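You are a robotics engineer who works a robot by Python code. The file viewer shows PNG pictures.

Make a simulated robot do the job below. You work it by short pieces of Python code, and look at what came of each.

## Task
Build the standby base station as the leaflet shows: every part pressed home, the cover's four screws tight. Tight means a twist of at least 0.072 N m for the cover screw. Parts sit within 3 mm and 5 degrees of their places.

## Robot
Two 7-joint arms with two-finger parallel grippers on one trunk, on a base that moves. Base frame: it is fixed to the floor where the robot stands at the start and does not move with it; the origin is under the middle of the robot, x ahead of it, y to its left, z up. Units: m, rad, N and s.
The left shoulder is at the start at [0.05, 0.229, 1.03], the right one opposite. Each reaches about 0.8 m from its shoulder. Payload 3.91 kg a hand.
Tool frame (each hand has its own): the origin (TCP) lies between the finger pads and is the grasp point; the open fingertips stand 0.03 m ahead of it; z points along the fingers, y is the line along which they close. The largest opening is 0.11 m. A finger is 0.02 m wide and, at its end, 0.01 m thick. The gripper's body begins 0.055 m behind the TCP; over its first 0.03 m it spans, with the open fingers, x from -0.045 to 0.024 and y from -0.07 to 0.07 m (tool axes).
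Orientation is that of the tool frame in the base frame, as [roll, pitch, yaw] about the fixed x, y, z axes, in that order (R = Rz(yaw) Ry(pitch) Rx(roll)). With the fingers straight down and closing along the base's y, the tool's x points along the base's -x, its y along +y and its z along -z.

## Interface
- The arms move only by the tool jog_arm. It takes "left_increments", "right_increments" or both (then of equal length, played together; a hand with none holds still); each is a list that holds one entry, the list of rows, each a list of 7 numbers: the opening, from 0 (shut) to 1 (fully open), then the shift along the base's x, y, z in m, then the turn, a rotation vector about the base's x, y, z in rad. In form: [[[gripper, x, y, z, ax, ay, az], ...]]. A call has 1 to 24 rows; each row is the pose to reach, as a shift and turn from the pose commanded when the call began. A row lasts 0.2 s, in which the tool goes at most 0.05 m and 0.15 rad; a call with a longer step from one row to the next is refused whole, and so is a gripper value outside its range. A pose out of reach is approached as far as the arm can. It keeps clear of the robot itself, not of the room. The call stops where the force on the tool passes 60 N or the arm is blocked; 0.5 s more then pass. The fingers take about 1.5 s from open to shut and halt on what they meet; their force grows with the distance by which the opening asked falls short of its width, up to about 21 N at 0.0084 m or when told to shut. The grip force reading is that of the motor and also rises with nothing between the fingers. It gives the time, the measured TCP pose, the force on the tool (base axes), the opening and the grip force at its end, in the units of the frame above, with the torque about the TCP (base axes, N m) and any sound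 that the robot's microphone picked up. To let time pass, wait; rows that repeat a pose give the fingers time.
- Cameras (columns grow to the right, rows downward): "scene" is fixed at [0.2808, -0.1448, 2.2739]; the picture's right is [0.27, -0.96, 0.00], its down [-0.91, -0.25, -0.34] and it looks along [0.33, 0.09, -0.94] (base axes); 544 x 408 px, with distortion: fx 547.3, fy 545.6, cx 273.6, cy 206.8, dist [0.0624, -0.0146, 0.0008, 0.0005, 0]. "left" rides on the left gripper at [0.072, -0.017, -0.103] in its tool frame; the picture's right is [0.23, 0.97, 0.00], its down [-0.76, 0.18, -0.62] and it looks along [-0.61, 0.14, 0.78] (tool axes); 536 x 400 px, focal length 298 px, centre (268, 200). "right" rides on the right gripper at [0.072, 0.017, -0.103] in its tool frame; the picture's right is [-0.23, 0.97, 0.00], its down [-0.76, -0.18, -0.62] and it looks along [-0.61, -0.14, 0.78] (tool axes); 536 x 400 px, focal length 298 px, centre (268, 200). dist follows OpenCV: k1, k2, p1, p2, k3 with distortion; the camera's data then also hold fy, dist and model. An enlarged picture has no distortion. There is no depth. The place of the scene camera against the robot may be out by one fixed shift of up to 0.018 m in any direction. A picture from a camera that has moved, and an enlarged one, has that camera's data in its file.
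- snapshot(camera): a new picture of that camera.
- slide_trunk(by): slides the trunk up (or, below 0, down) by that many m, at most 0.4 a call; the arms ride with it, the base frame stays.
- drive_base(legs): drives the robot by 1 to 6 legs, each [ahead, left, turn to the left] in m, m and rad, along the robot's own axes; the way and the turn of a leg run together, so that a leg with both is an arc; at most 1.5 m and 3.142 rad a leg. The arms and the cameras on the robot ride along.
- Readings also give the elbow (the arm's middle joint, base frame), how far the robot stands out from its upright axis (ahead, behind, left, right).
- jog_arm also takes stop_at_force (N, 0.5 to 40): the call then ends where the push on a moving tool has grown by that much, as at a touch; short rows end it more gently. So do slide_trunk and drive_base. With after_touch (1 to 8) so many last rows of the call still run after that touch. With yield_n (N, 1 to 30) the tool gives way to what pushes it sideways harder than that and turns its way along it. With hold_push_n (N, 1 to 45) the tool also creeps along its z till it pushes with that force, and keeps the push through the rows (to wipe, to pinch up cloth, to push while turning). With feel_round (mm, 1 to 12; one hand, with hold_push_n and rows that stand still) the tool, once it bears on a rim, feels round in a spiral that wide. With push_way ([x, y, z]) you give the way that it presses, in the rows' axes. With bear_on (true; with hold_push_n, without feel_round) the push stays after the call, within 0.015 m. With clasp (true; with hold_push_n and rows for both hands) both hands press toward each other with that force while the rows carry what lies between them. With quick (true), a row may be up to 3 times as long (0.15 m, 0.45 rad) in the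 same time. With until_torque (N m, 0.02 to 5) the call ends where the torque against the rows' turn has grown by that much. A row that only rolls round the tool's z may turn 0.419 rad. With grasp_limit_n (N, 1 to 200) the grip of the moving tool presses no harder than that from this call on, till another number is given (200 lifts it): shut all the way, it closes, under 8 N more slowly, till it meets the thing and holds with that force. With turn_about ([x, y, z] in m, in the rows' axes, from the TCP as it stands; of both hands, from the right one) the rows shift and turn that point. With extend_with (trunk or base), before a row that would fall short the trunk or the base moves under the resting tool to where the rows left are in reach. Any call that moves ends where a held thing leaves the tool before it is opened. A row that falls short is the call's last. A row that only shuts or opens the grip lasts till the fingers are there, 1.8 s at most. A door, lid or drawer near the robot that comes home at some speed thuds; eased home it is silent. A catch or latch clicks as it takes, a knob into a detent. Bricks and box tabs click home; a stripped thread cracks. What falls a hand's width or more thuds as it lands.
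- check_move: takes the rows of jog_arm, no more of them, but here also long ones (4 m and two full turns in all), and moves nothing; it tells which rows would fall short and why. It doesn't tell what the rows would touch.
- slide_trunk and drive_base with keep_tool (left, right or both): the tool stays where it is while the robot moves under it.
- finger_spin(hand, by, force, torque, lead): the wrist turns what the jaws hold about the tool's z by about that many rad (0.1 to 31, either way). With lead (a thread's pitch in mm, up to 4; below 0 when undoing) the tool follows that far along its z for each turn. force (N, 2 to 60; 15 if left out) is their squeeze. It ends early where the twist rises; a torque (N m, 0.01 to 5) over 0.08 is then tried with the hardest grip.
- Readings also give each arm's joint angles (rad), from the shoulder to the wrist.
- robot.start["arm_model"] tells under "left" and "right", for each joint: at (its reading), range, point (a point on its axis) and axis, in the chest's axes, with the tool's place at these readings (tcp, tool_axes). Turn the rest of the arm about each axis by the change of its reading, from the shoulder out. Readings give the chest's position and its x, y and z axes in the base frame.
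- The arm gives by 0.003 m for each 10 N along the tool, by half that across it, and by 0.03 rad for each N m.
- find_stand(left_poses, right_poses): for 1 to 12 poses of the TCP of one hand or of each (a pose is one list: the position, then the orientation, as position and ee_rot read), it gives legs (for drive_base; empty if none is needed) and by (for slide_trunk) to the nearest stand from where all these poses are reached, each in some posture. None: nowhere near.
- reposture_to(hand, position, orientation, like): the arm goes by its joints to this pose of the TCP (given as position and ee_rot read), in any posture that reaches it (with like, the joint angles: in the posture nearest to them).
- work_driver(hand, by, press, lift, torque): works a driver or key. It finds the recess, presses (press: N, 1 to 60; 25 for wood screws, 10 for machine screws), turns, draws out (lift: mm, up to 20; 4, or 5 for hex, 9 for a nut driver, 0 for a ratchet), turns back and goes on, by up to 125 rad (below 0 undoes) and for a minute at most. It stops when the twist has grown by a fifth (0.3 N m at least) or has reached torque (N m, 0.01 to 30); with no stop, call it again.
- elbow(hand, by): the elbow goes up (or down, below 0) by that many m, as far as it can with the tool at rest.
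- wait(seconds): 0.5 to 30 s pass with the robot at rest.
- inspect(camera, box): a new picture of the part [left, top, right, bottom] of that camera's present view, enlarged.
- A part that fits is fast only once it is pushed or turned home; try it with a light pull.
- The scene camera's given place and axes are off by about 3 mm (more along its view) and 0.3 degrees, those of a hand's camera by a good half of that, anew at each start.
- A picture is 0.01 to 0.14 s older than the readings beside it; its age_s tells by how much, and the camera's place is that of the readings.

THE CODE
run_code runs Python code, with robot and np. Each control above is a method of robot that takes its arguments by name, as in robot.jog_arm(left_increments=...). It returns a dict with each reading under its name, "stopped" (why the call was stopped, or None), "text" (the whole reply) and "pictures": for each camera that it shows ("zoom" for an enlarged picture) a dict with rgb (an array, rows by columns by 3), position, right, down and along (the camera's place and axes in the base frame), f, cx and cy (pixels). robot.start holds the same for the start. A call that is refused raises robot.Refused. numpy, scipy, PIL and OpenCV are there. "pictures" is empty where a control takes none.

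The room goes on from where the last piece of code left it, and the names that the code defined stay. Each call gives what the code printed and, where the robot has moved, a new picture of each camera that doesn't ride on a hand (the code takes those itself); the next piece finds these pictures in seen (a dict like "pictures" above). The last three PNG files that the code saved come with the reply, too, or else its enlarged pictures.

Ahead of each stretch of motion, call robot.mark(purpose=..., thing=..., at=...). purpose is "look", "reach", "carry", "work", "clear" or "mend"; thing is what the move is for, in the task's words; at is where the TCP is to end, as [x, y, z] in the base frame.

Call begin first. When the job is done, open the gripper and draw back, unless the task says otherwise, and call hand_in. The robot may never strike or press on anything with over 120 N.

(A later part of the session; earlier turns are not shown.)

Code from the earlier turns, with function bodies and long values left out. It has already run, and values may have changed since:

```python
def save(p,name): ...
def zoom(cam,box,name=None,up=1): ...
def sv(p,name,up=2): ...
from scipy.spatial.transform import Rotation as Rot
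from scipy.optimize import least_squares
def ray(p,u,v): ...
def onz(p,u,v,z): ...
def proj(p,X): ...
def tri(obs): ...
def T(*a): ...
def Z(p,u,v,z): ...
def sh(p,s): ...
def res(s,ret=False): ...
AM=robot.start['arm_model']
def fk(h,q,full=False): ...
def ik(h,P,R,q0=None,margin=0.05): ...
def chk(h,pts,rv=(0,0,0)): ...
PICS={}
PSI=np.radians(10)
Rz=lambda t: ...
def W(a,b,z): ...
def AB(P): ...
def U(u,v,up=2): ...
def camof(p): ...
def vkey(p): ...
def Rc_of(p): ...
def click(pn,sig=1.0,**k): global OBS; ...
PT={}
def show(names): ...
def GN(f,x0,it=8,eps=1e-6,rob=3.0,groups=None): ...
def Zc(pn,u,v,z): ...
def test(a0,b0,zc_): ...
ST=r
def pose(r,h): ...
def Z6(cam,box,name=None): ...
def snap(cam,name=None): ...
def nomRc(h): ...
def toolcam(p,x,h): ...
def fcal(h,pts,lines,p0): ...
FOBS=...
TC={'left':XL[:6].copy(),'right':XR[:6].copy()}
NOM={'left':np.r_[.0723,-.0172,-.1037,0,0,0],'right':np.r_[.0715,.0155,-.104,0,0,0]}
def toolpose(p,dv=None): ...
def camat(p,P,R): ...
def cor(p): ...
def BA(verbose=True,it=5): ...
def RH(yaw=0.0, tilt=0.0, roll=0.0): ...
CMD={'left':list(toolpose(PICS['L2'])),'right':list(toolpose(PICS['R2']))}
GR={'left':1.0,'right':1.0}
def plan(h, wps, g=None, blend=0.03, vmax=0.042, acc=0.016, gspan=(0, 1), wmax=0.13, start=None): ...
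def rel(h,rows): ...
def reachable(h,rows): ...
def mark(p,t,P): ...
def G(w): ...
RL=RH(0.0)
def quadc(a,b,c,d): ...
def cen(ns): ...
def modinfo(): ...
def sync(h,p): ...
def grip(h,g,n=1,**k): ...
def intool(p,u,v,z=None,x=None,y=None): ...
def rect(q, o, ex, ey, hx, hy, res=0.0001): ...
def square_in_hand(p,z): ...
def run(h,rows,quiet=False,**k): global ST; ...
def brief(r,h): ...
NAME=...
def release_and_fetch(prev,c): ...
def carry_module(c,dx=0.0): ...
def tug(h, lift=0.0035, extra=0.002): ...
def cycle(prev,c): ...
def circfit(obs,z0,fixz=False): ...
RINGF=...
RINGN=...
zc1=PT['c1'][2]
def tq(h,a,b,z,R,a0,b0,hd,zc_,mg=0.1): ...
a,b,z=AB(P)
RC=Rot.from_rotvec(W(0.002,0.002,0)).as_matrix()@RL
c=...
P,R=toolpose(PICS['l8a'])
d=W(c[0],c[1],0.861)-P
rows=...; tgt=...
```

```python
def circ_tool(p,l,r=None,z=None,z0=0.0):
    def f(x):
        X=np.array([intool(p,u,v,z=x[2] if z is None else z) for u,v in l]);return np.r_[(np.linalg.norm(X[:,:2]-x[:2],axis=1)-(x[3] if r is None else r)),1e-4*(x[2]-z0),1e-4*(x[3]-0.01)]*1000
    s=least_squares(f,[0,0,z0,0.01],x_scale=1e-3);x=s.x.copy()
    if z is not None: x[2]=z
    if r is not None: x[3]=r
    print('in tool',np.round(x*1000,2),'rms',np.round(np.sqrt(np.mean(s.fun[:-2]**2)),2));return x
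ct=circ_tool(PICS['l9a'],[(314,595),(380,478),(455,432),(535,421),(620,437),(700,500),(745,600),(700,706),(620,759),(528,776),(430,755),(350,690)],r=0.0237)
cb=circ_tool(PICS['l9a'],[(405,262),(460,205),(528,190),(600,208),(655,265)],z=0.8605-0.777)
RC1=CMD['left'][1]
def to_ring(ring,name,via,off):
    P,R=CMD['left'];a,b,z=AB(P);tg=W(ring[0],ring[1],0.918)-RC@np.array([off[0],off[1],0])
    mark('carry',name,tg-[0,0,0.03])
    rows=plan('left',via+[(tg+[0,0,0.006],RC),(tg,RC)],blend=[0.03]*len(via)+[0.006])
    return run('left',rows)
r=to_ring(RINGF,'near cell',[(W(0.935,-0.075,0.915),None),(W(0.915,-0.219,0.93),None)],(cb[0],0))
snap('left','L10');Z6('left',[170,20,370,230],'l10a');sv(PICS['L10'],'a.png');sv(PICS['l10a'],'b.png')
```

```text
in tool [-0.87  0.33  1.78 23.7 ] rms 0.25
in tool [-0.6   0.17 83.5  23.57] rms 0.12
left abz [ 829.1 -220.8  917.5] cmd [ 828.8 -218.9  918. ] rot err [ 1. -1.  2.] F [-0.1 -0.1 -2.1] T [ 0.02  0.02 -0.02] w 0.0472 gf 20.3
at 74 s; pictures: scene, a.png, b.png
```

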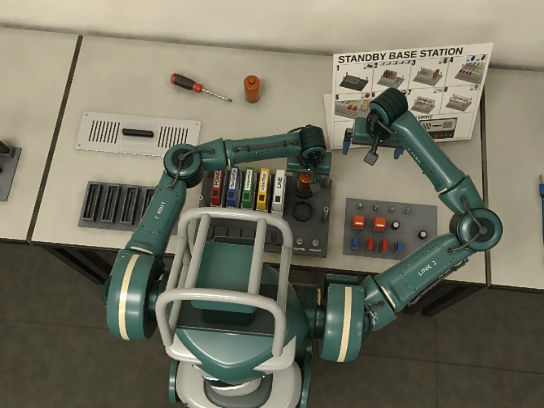

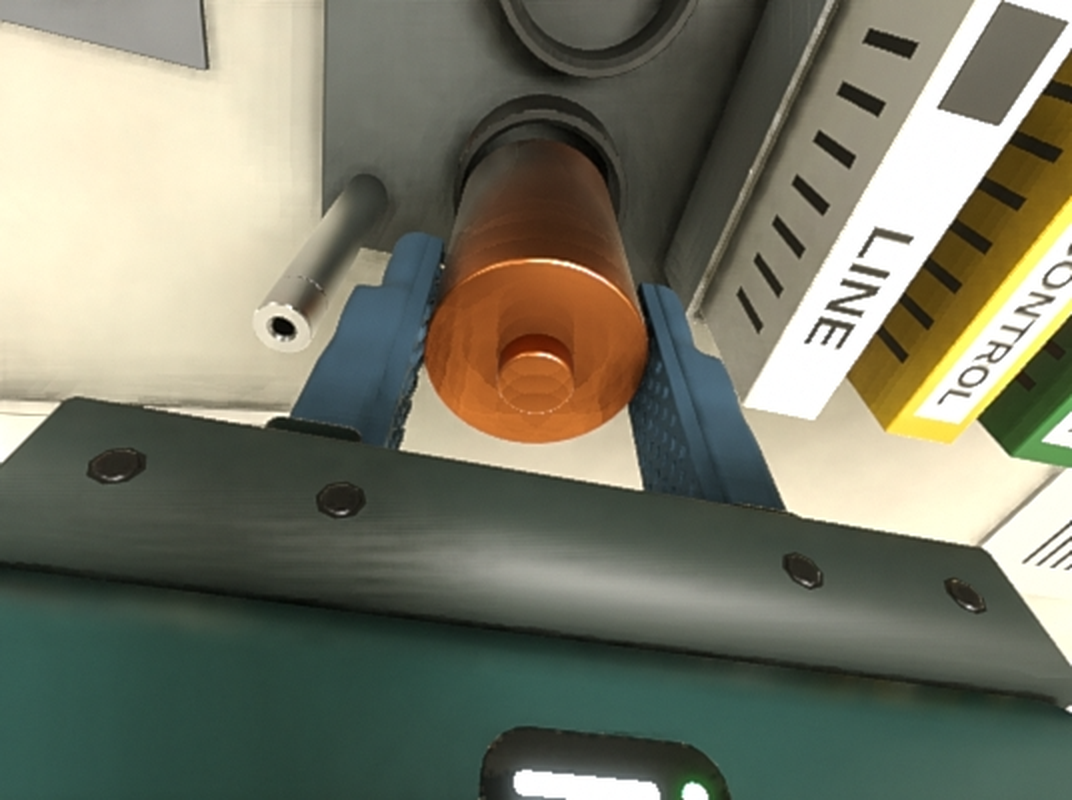

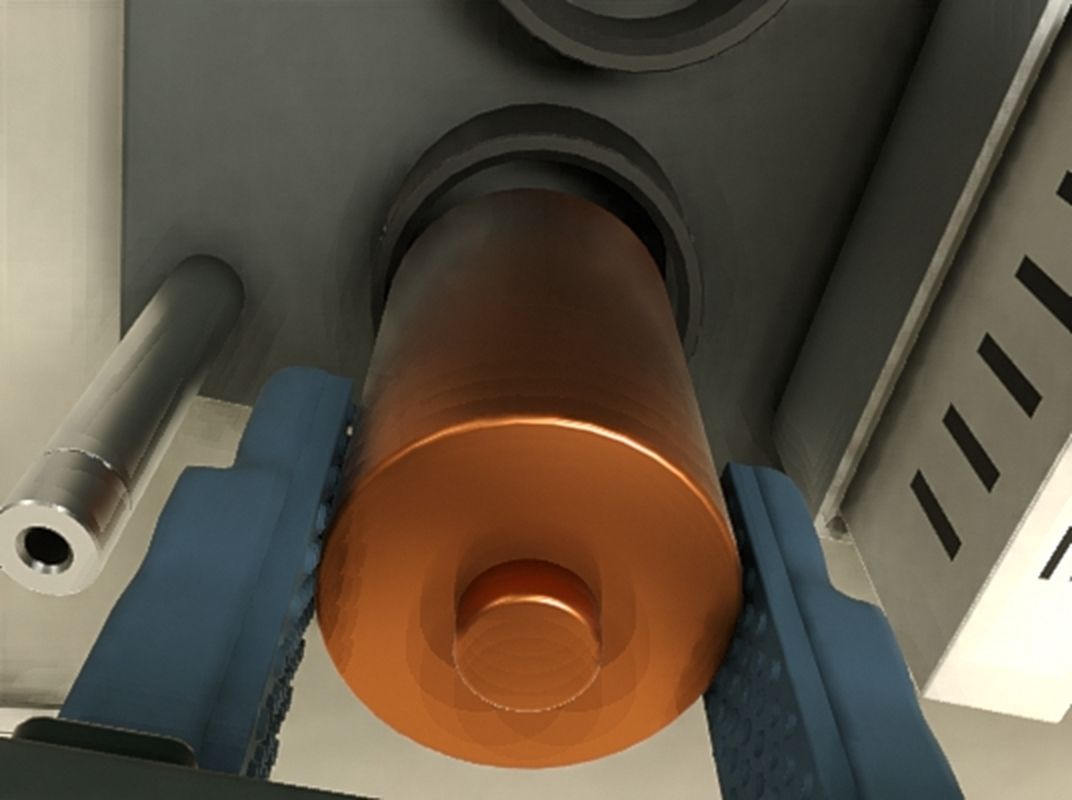

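```python
click('l10a',1.5,pFR=(47,549),s5fr=(814,524));click('L10',0.6,trFL=(208,68));BA(False)
P,R=toolpose(PICS['l10a']);print(AB(P)*1000,AB(Rot.from_matrix(R@RL.T).as_rotvec())*1000)
rg=circfit([('l10a',[(385,228),(420,182),(480,145),(540,134),(610,150),(665,197),(693,245),(703,300)])],0.8249,True)
cb=circ_tool(PICS['l10a'],[(405,260),(460,203),(528,188),(600,206),(655,263)],z=0.0845)
B=P+R@cb[:3];e=W((rg[0]+RINGF[0])/2,(rg[1]+RINGF[1])/2,B[2])-B;print('cell bottom',AB(B)*1000,'offset',AB(e)*1000)
def seat_cell(e,zP,name):
    Pc,Rc=CMD['left'];P1=Pc+e+[0,0,-0.005]
    r=run('left',plan('left',[(P1,Rc),(P1+[0,0,0.895-(zP-0.005)],Rc)],blend=0.002,vmax=0.008,acc=0.008),stop_at_force=8)
    if r['left_position'][2]>0.904: return r
    mark('work',name,CMD['left'][0]-[0,0,0.008])
    return run('left',[(0.0,*CMD['left'])]*5,hold_push_n=25)
if np.linalg.norm(e)<0.004: r=seat_cell(e,P[2],'near cell')
Z6('left',[170,20,370,230],'l11a');sv(PICS['l11a'],'a.png')
```

```text
[ 830.1137 -220.848   917.9802] [1.8967 0.7099 2.2516]
[ 830.19 -219.4   824.9    29.  ] rms 0.12
in tool [-0.69  0.19 84.5  23.69] rms 0.12
cell bottom [ 830.7429 -220.501   833.4802] offset [-0.9404  1.3736  0.    ]
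left abz [ 827.3 -218.6  893.4] cmd [ 827.9 -217.5  895. ] rot err [ 1. -1.  2.] F [ 1.1 -0.4 -1.9] T [-0.01 -0.01 -0.01] w 0.0472 gf 20.1  
left abz [ 827.3 -218.8  888.3] cmd [ 827.8 -217.5  882. ] rot err [-1. -6. -1.] F [-0.   4.  21.1] T [ 0.1   0.02 -0.06] w 0.0472 gf 20.6
at 77 s; pictures: scene, a.png
```

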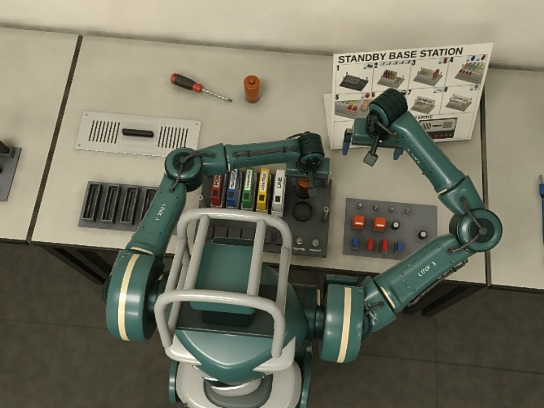

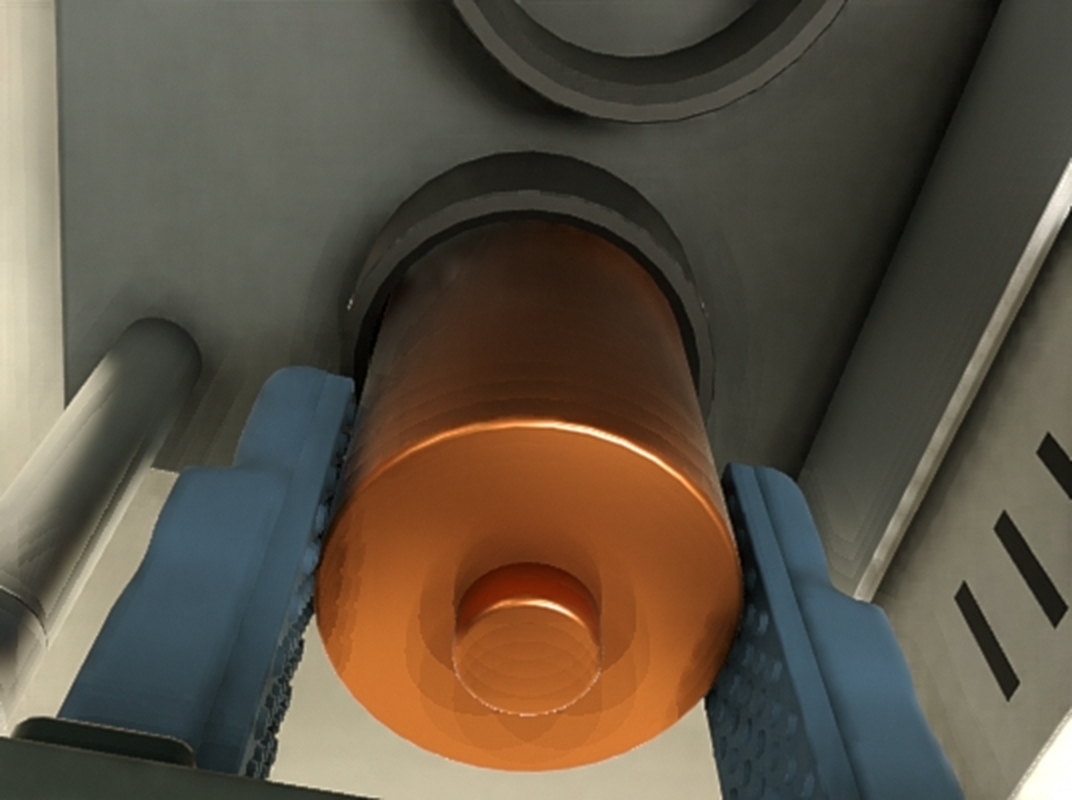

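```python
def let_go(h,w,thing,up=None):
    P,R=CMD[h];z=ST[h+'_position'][2];P1=np.array([P[0],P[1],z-0.001 if up is None else P[2]+up])
    mark('clear',thing,P1+[0,0,0.06]);return run(h,[(G(w),P1,R),(G(w),P1,R)],quiet=True)
r=let_go('left',0.06,'near cell');brief(r,'left')
CMD['left'][0][2]=0.5*(CMD['left'][0][2]+r['left_position'][2])
a,b,z=AB(CMD['left'][0])
mark('reach','far cell',W(1.135,-0.036,0.862))
r=run('left',plan('left',[(W(a,b,0.965),None),(W(0.93,-0.14,0.965),RC)],g=G(0.07),blend=0.03,gspan=(0.5,1)))
r=robot.drive_base(legs=[[0.03,0.0,-np.radians(30)]],keep_tool='left');ST=r;brief(r,'left');print(r['robot x, y, heading'],AB(r['chest position']),AB(r['right_position']))
CMD['left']=[pose(r,'left')[0],pose(r,'left')[1]]
rows=plan('left',[(W(1.135,-0.036,0.955),RC),(W(1.135,-0.036,0.905),RC)],blend=0.035)
print(reachable('left',rows+[(0.5,W(1.135,-0.036,0.86),RC)]))
```

```text
left abz [ 826.9 -217.   880.4] cmd [ 827.8 -217.5  887.3] rot err [-1. -6. -1.] F [0.3 0.4 1.3] T [ 0.01 -0.01  0.05] w 0.0603 gf 0.0  
left abz [ 930.  -139.1  962.2] cmd [ 930. -140.  965.] rot err [-6.  0. -2.] F [-0.5 -0.2  0.5] T [-0.02  0.01 -0.02] w 0.07 gf 0.0  
left abz [ 930.2 -138.   962.2] cmd [ 930. -140.  965.] rot err [-4.  1. -2.] F [-0.2  0.3 -0.4] T [ 0.   -0.04  0.01] w 0.07 gf 0.0  
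[0.4217, -0.0298, -0.351] [ 0.4101 -0.1045  1.1217] [ 0.6692 -0.5619  1.0963]
every row is in reach
at 84 s; pictures: scene
```

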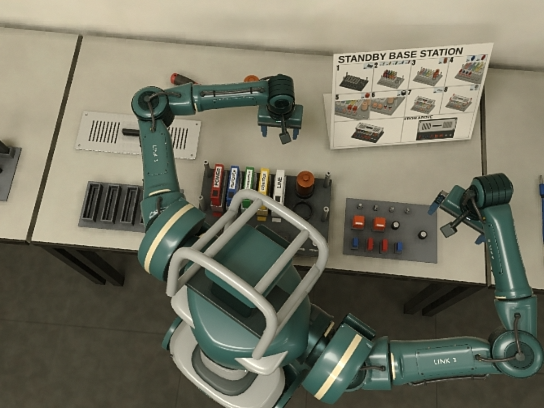

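```python
r=run('left',rows)
Z6('left',[170,20,370,230],'l12a');snap('left','L12');sv(PICS['l12a'],'a.png');sv(PICS['L12'],'b.png',1.5)
```

```text
left abz [1134.1  -35.9  906.1] cmd [1135.  -36.  905.] rot err [-4.  1. -2.] F [-0.4  0.4  0.7] T [ 0.02 -0.   -0.03] w 0.07 gf 0.0
at 87 s; pictures: scene, a.png, b.png
```

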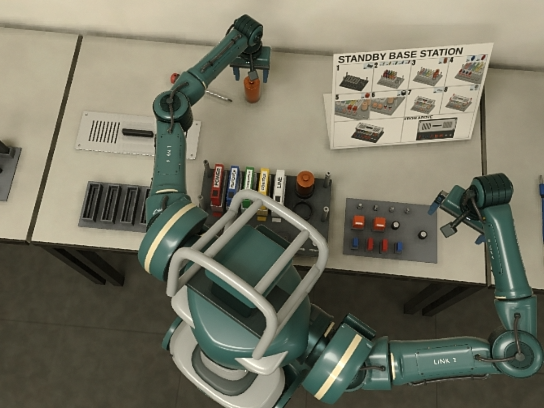

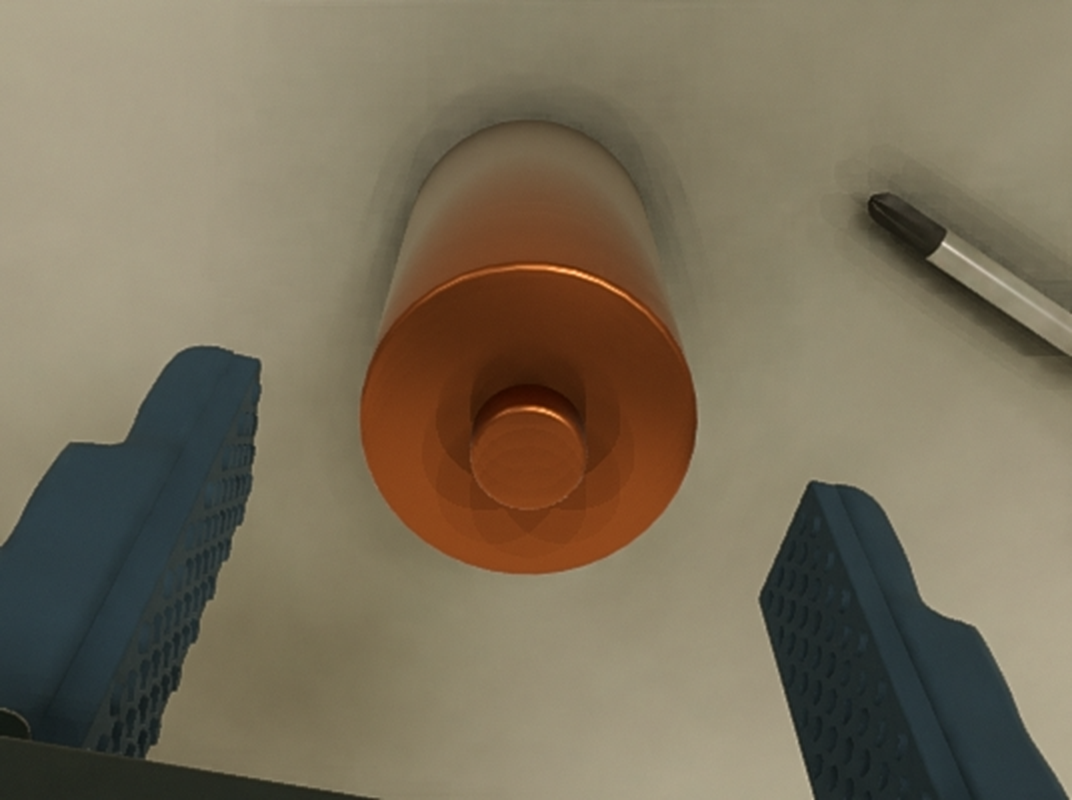

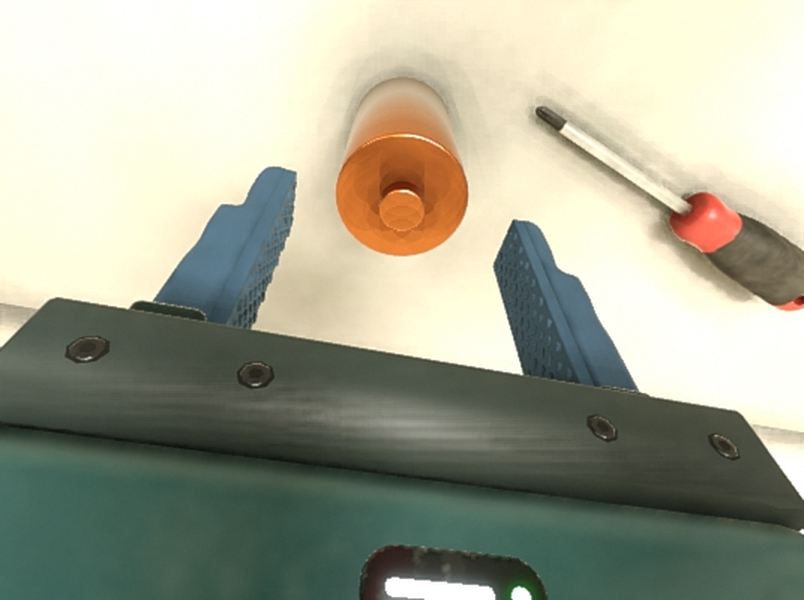

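```python
Z6('left',[340,50,536,220],'l12d')
c=circfit([('l12a',[(361,416),(408,311),(530,262),(654,313),(697,416),(655,521),(529,574),(403,524)])],0.859,True)
circ_tool(PICS['l12a'],[(361,416),(408,311),(530,262),(654,313),(697,416),(655,521),(529,574),(403,524)],r=0.0237,z0=0.045)
P,R=toolpose(PICS['l12a']);print(AB(P)*1000)
d=W(c[0],c[1],0.861)-P;print(AB(d)*1000)
RC2=Rot.from_rotvec(W(0.004,0.001,0.002)).as_matrix()@RL
if np.linalg.norm(d[:2])<0.004:
    tgt=CMD['left'][0]+d
    rows=plan('left',[(tgt,RC2)],g=G(0.058),acc=0.012);rows+=[(0.0,tgt,RC2)]
    r=run('left',rows)
    if 0.046<r['left_gripper_width']<0.049:
        a,b,z=AB(CMD['left'][0]);tg=W(0.7612,-0.2188,0.918)
        rows=plan('left',[(W(a-0.01,b,0.93),None),(W(0.93,-0.14,0.995),None),(tg+[0,0,0.082],None),(tg,None)],blend=[0.04,0.05,0.012])
        print(reachable('left',rows))
        mark('carry','far cell',tg-[0,0,0.03])
        r=run('left',rows)
        snap('left','L13');Z6('left',[170,20,370,230],'l13a');sv(PICS['L13'],'a.png');sv(PICS['l13a'],'b.png')
```

```text
[1134.4   -36.18  859.     23.9 ] rms 0.1
in tool [ 0.34 -0.08 45.71 23.7 ] rms 0.11
[1134.2628  -36.2366  906.1085]
[  0.1331   0.0536 -45.1085]
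left abz [1135.2  -34.2  860.3] cmd [1135.1  -35.9  859.9] rot err [-1.  3. -4.] F [-0.  -0.1 -0.1] T [-0.04  0.02  0.02] w 0.0474 gf 21.1  
every row is in reach
left abz [ 760.2 -216.9  919. ] cmd [ 761.2 -218.8  918. ] rot err [-1.  4. -4.] F [-0.6  0.  -2.3] T [-0.01 -0.01  0.01] w 0.0474 gf 20.8
at 92 s; pictures: scene, a.png, b.png
```

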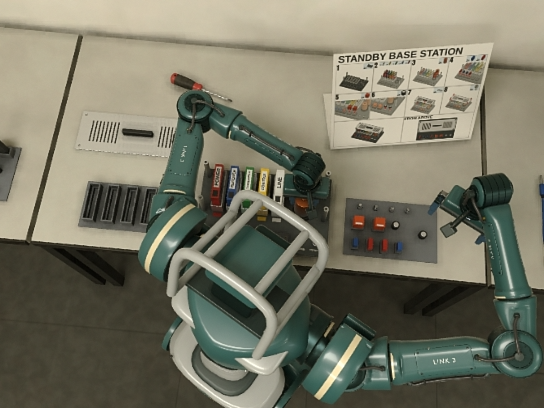

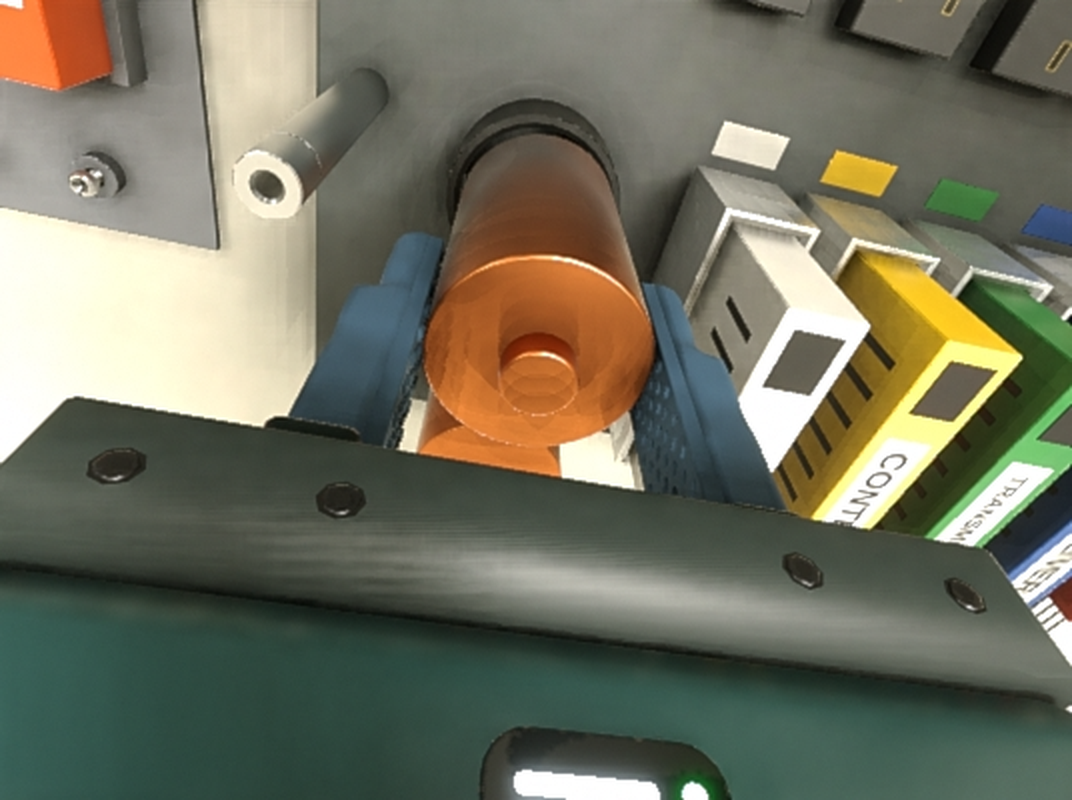

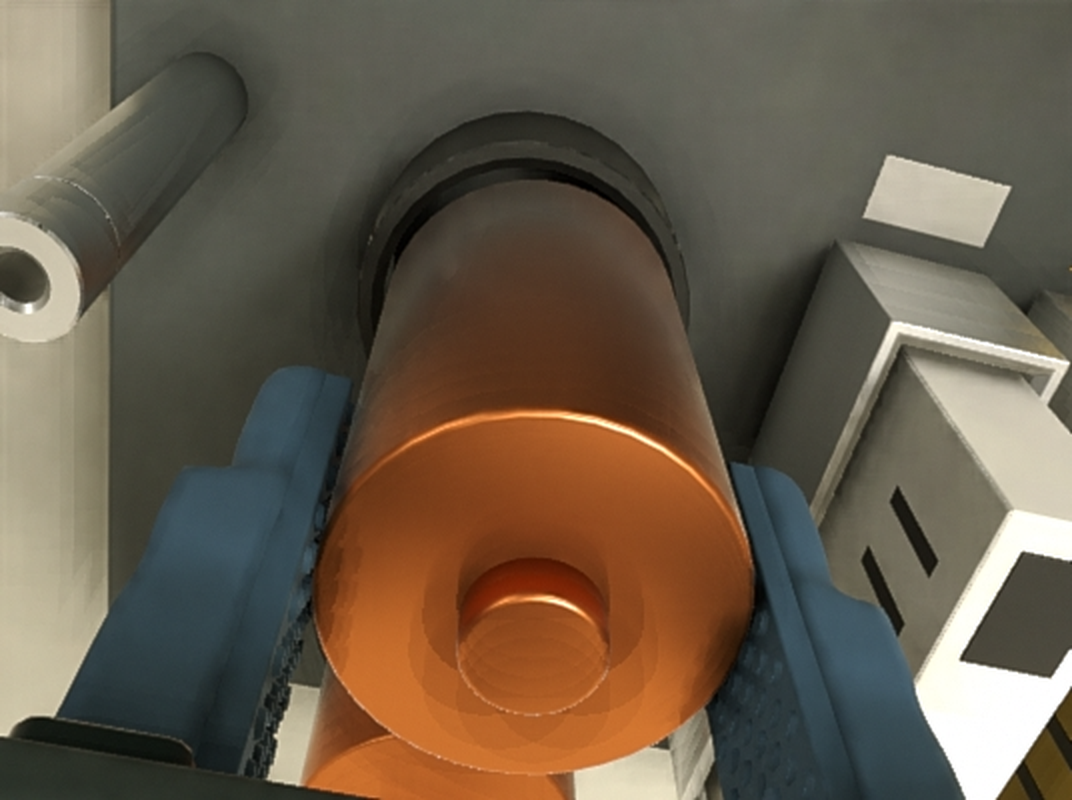

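```python
click('l13a',1.3,t5=quadc((887,155),(1012,187),(984,247),(863,215)),s5nr=(892,319),s5nl=(1070,362))
click('L13',0.6,pNR=(268,185),trFL=(219,249),t4=quadc((838,150),(898,166),(879,197),(821,181)),t3=quadc((944,177),(1000,193),(979,222),(924,206)),s4nr=(854,237),s4nl=(941,260));BA(False)
Z6('left',[5,55,95,122],'l13s')
P,R=toolpose(PICS['l13a']);print(AB(P)*1000,AB(Rot.from_matrix(R@RL.T).as_rotvec())*1000)
rg=circfit([('l13a',[(364,262),(380,215),(420,176),(465,150),(525,140),(590,153),(650,198),(678,245),(690,310)])],0.8249,True)
ct=circ_tool(PICS['l13a'],[(314,590),(380,468),(535,408),(700,485),(754,595),(705,705),(533,774),(355,690)],r=0.0237)
cb=circ_tool(PICS['l13a'],[(402,258),(460,196),(533,180),(605,198),(660,255)],z=ct[2]+0.0817)
B=P+R@cb[:3];e=W((rg[0]+RINGN[0])/2,(rg[1]+RINGN[1])/2,B[2])-B;print('cell bottom',AB(B)*1000,'offset',AB(e)*1000)
if np.linalg.norm(e)<0.004: r=seat_cell(e,P[2],'far cell')
Z6('left',[170,20,370,230],'l14a');sv(PICS['l14a'],'a.png');sv(PICS['l13s'],'b.png',1.5)
```

```text
[ 760.4519 -218.3064  917.8638] [ 2.7504  5.6681 -1.9803]
[ 761.22 -218.72  824.9    28.94] rms 0.17
in tool [ 0.97  0.39  0.26 23.7 ] rms 0.37
in tool [ 0.94  0.23 81.96 23.97] rms 0.11
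cell bottom [ 759.0505 -217.8522  835.9121] offset [ 2.2537 -1.0884  0.    ]
left abz [ 763.6 -220.   893.2] cmd [ 763.5 -219.9  895.1] rot err [ 3.  6. -4.] F [-1.4  1.9 -1.4] T [ 0.15  0.02 -0.01] w 0.0474 gf 21.4  
left abz [ 763.2 -220.6  884.9] cmd [ 763.4 -219.8  878.1] rot err [-0.  2. -6.] F [-2.1  8.5 22.6] T [0.15 0.11 0.02] w 0.0476 gf 21.0
at 95 s; pictures: scene, a.png, b.png
```

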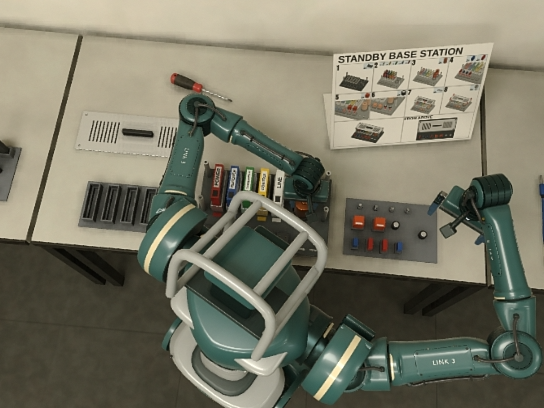

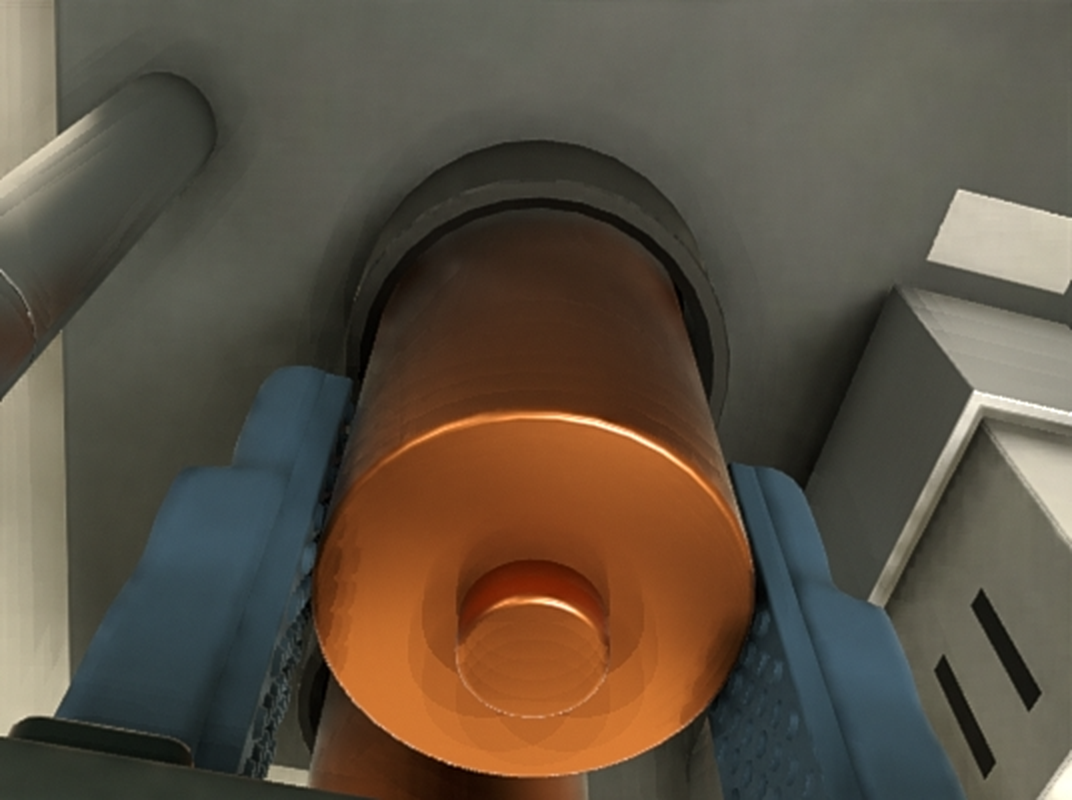

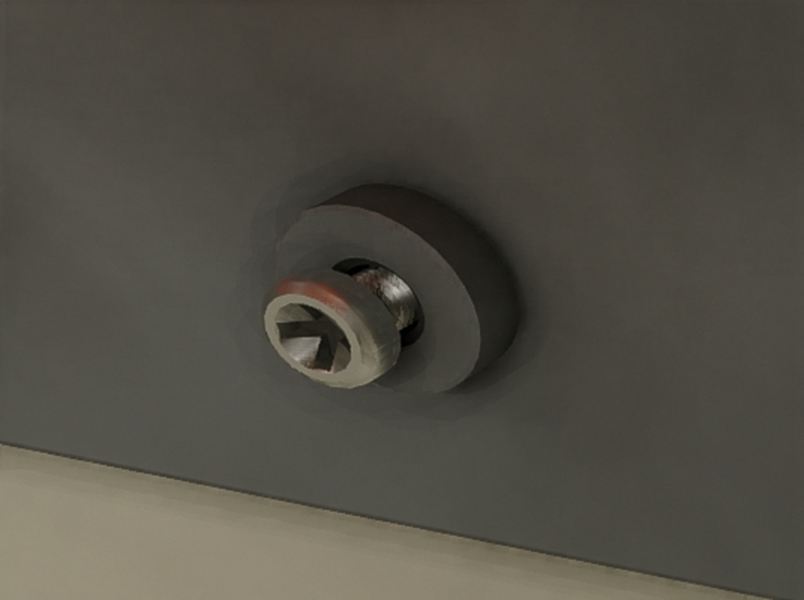

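```python
def fkf(h,q):
    m=AM[h];R=np.eye(3);t=np.zeros(3);J=np.zeros((6,7));ps=[];axs=[]
    for i in range(7):
        p=R@np.array(m['point'][i])+t;ax=R@np.array(m['axis'][i]);ax/=np.linalg.norm(ax);th=q[i]-m['at'][i]
        K=np.array([[0,-ax[2],ax[1]],[ax[2],0,-ax[0]],[-ax[1],ax[0],0]]);Ri=np.eye(3)+np.sin(th)*K+(1-np.cos(th))*K@K
        R=Ri@R;t=Ri@(t-p)+p;ps.append(p);axs.append(ax)
    P=R@np.array(m['tcp'])+t;axs=np.array(axs);J[:3]=np.cross(axs,P-np.array(ps)).T;J[3:]=axs.T
    return P,R@np.array(m['tool_axes']).T,J
def ikm(h,P,R,q0):
    rg=np.array(AM[h]['range']);q=np.array(q0,float)
    for k in range(80):
        p,Rt,J=fkf(h,q);e=np.r_[P-p,0.3*Rot.from_matrix(R@Rt.T).as_rotvec()];J[3:]*=0.3
        Jp=J.T@np.linalg.inv(J@J.T+1e-4*np.eye(6));g=0.03*(np.exp(-(q-rg[:,0])/0.2)-np.exp(-(rg[:,1]-q)/0.2))*3
        dq=Jp@e+(np.eye(7)-Jp@J)@g*(k<70);q=q+dq*min(1,0.3/max(np.abs(dq).max(),1e-9))
    m=np.minimum(q-rg[:,0],rg[:,1]-q);return q,(m.min() if np.linalg.norm(e)<0.002 else -9),int(m.argmin())+1
qL=[1.5,0.64,-1.59,1.92,1.49,-1.53,1.28];qR=[1.7,0.8,-1.6,1.9,-1.4,1.6,-2.2]
poses=[('right','fuse',(0.686,-0.373,0.835)),('right','fuseup',(0.686,-0.373,0.89)),('right','f1',(0.676,0.039,0.86)),('right','k2',(0.675,-0.264,0.84)),('right','k2up',(0.675,-0.264,0.89)),('right','pFL',(0.847,0.057,0.93)),('right','pNR',(0.743,-0.279,0.96)),('right','scr',(0.80,-0.517,0.82)),('left','cov',(0.969,0.29,0.82)),('left','covp',(0.795,-0.111,0.96))]
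for a0,b0,hd,zc_ in [(0.38,-0.096,0,1.13),(0.36,-0.06,0,1.13),(0.37,-0.06,0,1.18),(0.38,-0.06,0,1.2),(0.36,-0.03,0,1.17),(0.36,-0.06,5,1.17)]:
    Rb=Rz(PSI+np.radians(hd));print(a0,b0,hd,zc_,[(n,round(float(m),2),j) for h,n,p in poses for q,m,j in [ikm(h,(W(*p)-W(a0,b0,zc_))@Rb,Rb.T@RL,qL if h=='left' else qR)]])
```

```text
0.38 -0.096 0 1.13 [('fuse', 0.19, 4), ('fuseup', 0.14, 4), ('f1', 0.23, 2), ('k2', 0.16, 4), ('k2up', 0.11, 4), ('pFL', 0.1, 2), ('pNR', 0.33, 4), ('scr', 0.29, 7), ('cov', 0.67, 6), ('covp', 0.52, 6)]
0.36 -0.06 0 1.13 [('fuse', 0.29, 4), ('fuseup', 0.24, 4), ('f1', 0.35, 2), ('k2', 0.21, 4), ('k2up', 0.16, 4), ('pFL', 0.21, 2), ('pNR', 0.4, 4), ('scr', 0.15, 7), ('cov', 0.66, 6), ('covp', 0.5, 2)]
0.37 -0.06 0 1.18 [('fuse', 0.34, 4), ('fuseup', 0.25, 4), ('f1', 0.34, 2), ('k2', 0.25, 4), ('k2up', 0.17, 4), ('pFL', 0.22, 2), ('pNR', 0.36, 4), ('scr', 0.15, 7), ('cov', 0.66, 4), ('covp', 0.5, 2)]
0.38 -0.06 0 1.2 [('fuse', 0.35, 4), ('fuseup', 0.25, 4), ('f1', 0.34, 2), ('k2', 0.26, 4), ('k2up', 0.17, 4), ('pFL', 0.23, 2), ('pNR', 0.33, 4), ('scr', 0.16, 7), ('cov', 0.69, 4), ('covp', 0.51, 2)]
0.36 -0.03 0 1.17 [('fuse', 0.39, 4), ('fuseup', 0.31, 4), ('f1', 0.44, 2), ('k2', 0.26, 4), ('k2up', 0.19, 4), ('pFL', 0.31, 2), ('pNR', 0.4, 4), ('scr', 0.03, 7), ('cov', 0.64, 4), ('covp', 0.4, 2)]
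0.36 -0.06 5 1.17 [('fuse', 0.29, 4), ('fuseup', 0.21, 4), ('f1', 0.44, 2), ('k2', 0.2, 4), ('k2up', 0.13, 4), ('pFL', 0.34, 2), ('pNR', 0.32, 4), ('scr', 0.15, 7), ('cov', 0.1, 4), ('covp', 0.38, 2)]
at 95 s; pictures: none, as the robot has not moved
```

```python
r=let_go('left',0.058,'far cell',up=0.010);brief(r,'left')
CMD['left'][0][2]=r['left_position'][2]
a,b,z=AB(CMD['left'][0])
r=run('left',plan('left',[(W(a,b,0.95),None),(W(a+0.06,b+0.03,0.995),None)],blend=0.02))
mark('reach','red fuse',W(0.686,-0.413,0.90))
r=robot.drive_base(legs=[[-0.058,0.02,np.radians(30)]]);ST=r
print(r['stopped'],r['robot x, y, heading'],AB(r['chest position']))
for h in CMD: CMD[h]=list(toolpose(snap(h)));brief(r,h)
sv(snap('left','L15'),'a.png',1.5);sv(snap('right','R15'),'b.png',1.5)
```

```text
left abz [ 763.6 -220.8  885. ] cmd [ 763.4 -219.8  888.1] rot err [-1.  1.  3.] F [ 0.1  0.9 -0.1] T [-0.    0.05  0.01] w 0.0577 gf 0.0  
left abz [ 823.3 -190.2  993.5] cmd [ 823.4 -189.8  995. ] rot err [-1.  3.  3.] F [ 0.4 -0.4 -0.2] T [-0.04  0.03  0.04] w 0.0577 gf 0.2  
None [0.3666, -0.0064, 0.179] [ 0.3597 -0.0698  1.1186]
left abz [760.9  63.6 994.2] cmd [760.6  63.2 994.3] rot err [0. 0. 2.] F [-1.2 -0.2 -0.7] T [-0.    0.05  0.02] w 0.0577 gf 0.1  
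right abz [ 815.  -334.6 1095.1] cmd [ 814.6 -335.3 1094.8] rot err [-1. -0.  0.] F [-0.2  1.  -0.7] T [ 0.02  0.03 -0.01] w 0.11 gf 0.1
at 100 s; pictures: scene, a.png, b.png
```

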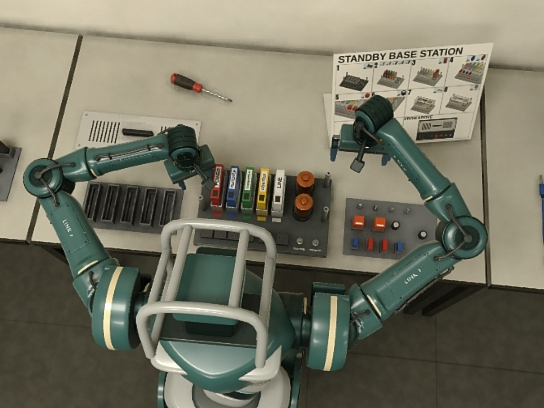

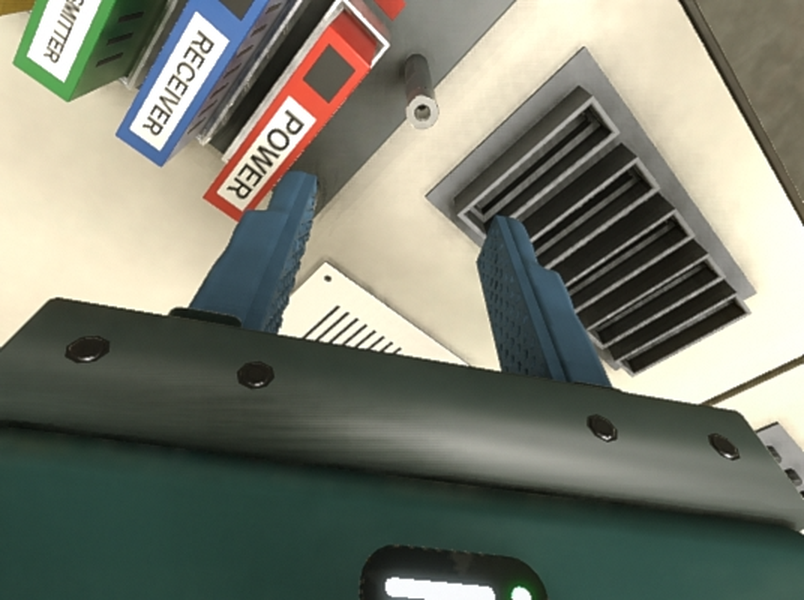

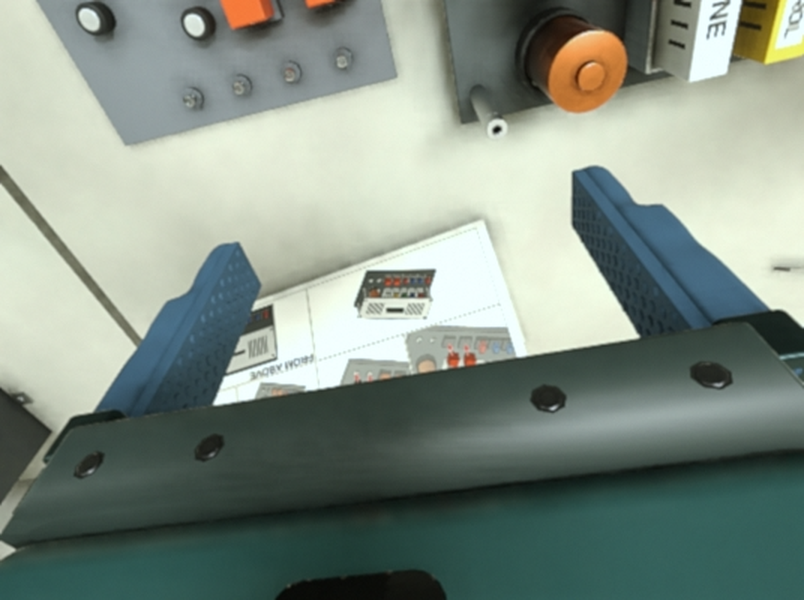

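```python
def run2(rl,rr,**k):
    global ST
    n=max(len(rl),len(rr));rl=rl+[rl[-1]]*(n-len(rl));rr=rr+[rr[-1]]*(n-len(rr))
    for i in range(0,n,24):
        r=robot.jog_arm(left_increments=[rel('left',rl[i:i+24])],right_increments=[rel('right',rr[i:i+24])],**k);ST=r
        for h,ch in(('left',rl[i:i+24]),('right',rr[i:i+24])):
            GR[h]=ch[-1][0];CMD[h]=list(pose(r,h)) if r['stopped'] else [ch[-1][1].copy(),ch[-1][2].copy()]
        if r['stopped']: break
    brief(r,'left');brief(r,'right');return r
show(['fA','fB','fC','fD','eA','eB','kA','kB','hNL','hNR','hFL','hFR'])
RCV=RH(-90+0.2)
cc=cen(['hNL','hNR','hFL','hFR'])
rl=plan('left',[(W(cc[0],cc[1],0.93),RCV)],g=G(0.04),vmax=0.045,wmax=0.145)
fb=AB(PT['fB'])
rr=plan('right',[(W(fb[0],fb[1],0.93),RL),(W(fb[0],fb[1],0.862),RL)],g=G(0.024),blend=0.05,vmax=0.025)
print(len(rl),len(rr),reachable('left',rl),reachable('right',rr))
mark('reach','red fuse',W(fb[0],fb[1],0.834))
r=run2(rl,rr)
snap('right','R16');Z6('right',[188,60,348,180],'r16a');sv(PICS['R16'],'a.png');sv(PICS['r16a'],'b.png')
```

```text
fA [ 685.6 -372.   815.3]; fB [ 685.2 -411.7  816.8]; fC [ 685.8 -451.8  815.9]; fD [ 686.  -492.   815.2]; eA [ 737.4 -377.1  821.7]; eB [ 737.5 -435.5  821.7]; kA [ 751.5 -482.9  800.1]; kB [ 730.6 -558.5  800.1]; hNL [914.5 457.6 782.4]; hNR [915.6 121.8 782.4]; hFL [1018.5  457.8  782.4]; hFR [1019.5  122.1  782.4]; 
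19 14 every row is in reach every row is in reach
left abz [965.7 287.7 931.2] cmd [967.  289.8 930. ] rot err [ 3.  3. -2.] F [0.1 0.2 0.5] T [0.   0.01 0.  ] w 0.0396 gf 0.0  
right abz [ 686.3 -410.4  863.5] cmd [ 685.2 -411.7  862. ] rot err [-2. -4.  3.] F [ 1.   0.7 -0.1] T [ 0.03 -0.01 -0.01] w 0.0242 gf 0.0
at 104 s; pictures: scene, a.png, b.png
```

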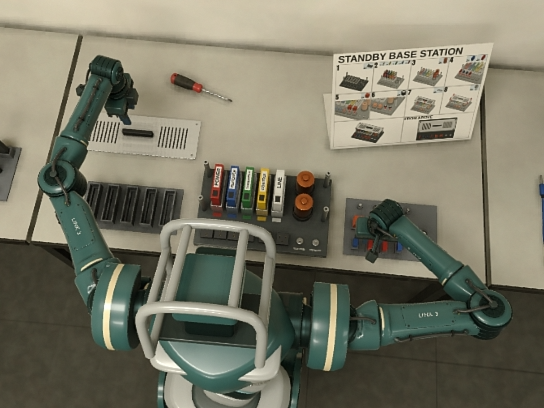

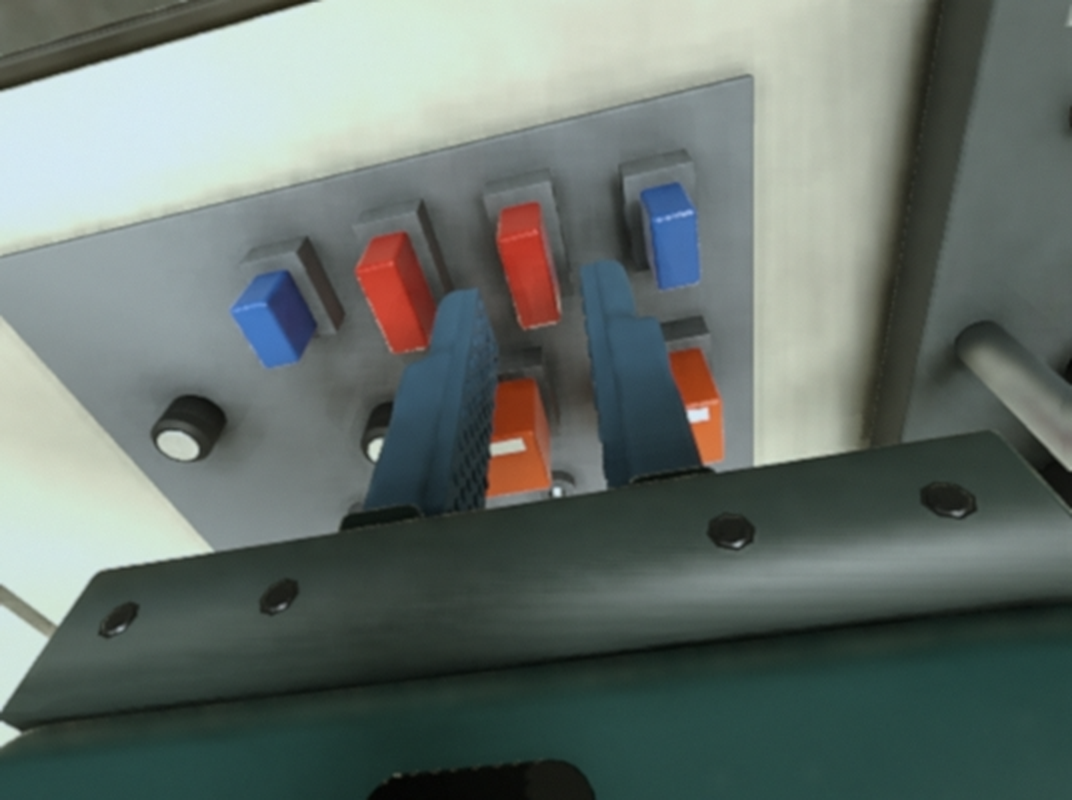

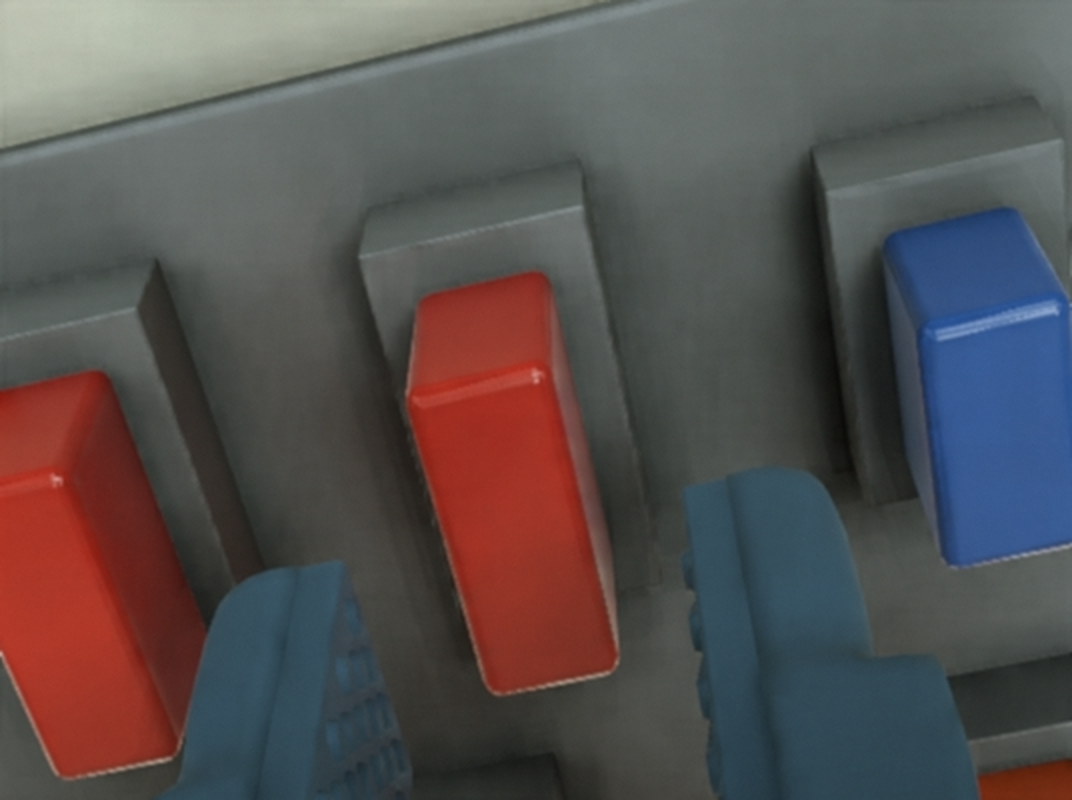

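```python
import inspect as _i
FOBS=[o for o in FOBS if len(o)==5]+[('r16a',1,-1,344,562,0.0242),('r16a',1,1,684,487,0.0242),('r16a',-1,-1,412,780,0.0242),('l8a',1,-1,277,363,0.0666),('l8a',1,1,797,478,0.0666),('l8a',-1,1,746,598,0.0666),('l12a',1,-1,261,359,0.070),('l12a',1,1,810,481,0.070),('l12a',-1,1,759,599,0.070)]
def fcal2(h):
    ob=[o for o in FOBS if PICS[o[0]]['cam']==h]
    def f(x):
        out=[]
        for o in ob:
            w=o[5] if len(o)>5 else 0.11
            out+=list((proj(toolcam(PICS[o[0]],x,h),[o[1]*x[6],o[2]*(w/2+x[7]),0.03])-U(*o[3:5]))/1.2)
        return np.r_[out,(x[:3]-NOM[h][:3])/0.003,(x[3:6]-TC[h][3:])/0.002]
    x,r,sd=GN(f,np.r_[TC[h],0.0096,0]);print(h,np.round(x*1000,2),np.round(sd*1000,2),np.abs(r).max().round(1));return x
for h in TC: print(np.round(TC[h]*1000,2));fcal2(h)
Z6('right',[95,85,255,205],'r16b');sv(PICS['r16b'],'a.png');sv(PICS['st1'],'b.png')
```

```text
[  70.31  -16.54 -102.      1.74    0.46   -1.09]
left [  71.37  -16.73 -103.97    1.76    0.36   -1.31    9.81    0.86] [0.58 0.35 0.97 1.97 1.91 1.2  0.11 0.36] 0.6
[  73.69   16.36 -101.24    2.23    4.89    0.25]
right [  74.82   16.49 -103.13    2.63    5.06    1.09    9.71    0.79] [0.37 0.32 0.47 1.97 1.87 1.28 0.09 0.14] 2.9
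at 104 s; pictures: a.png, b.png
```

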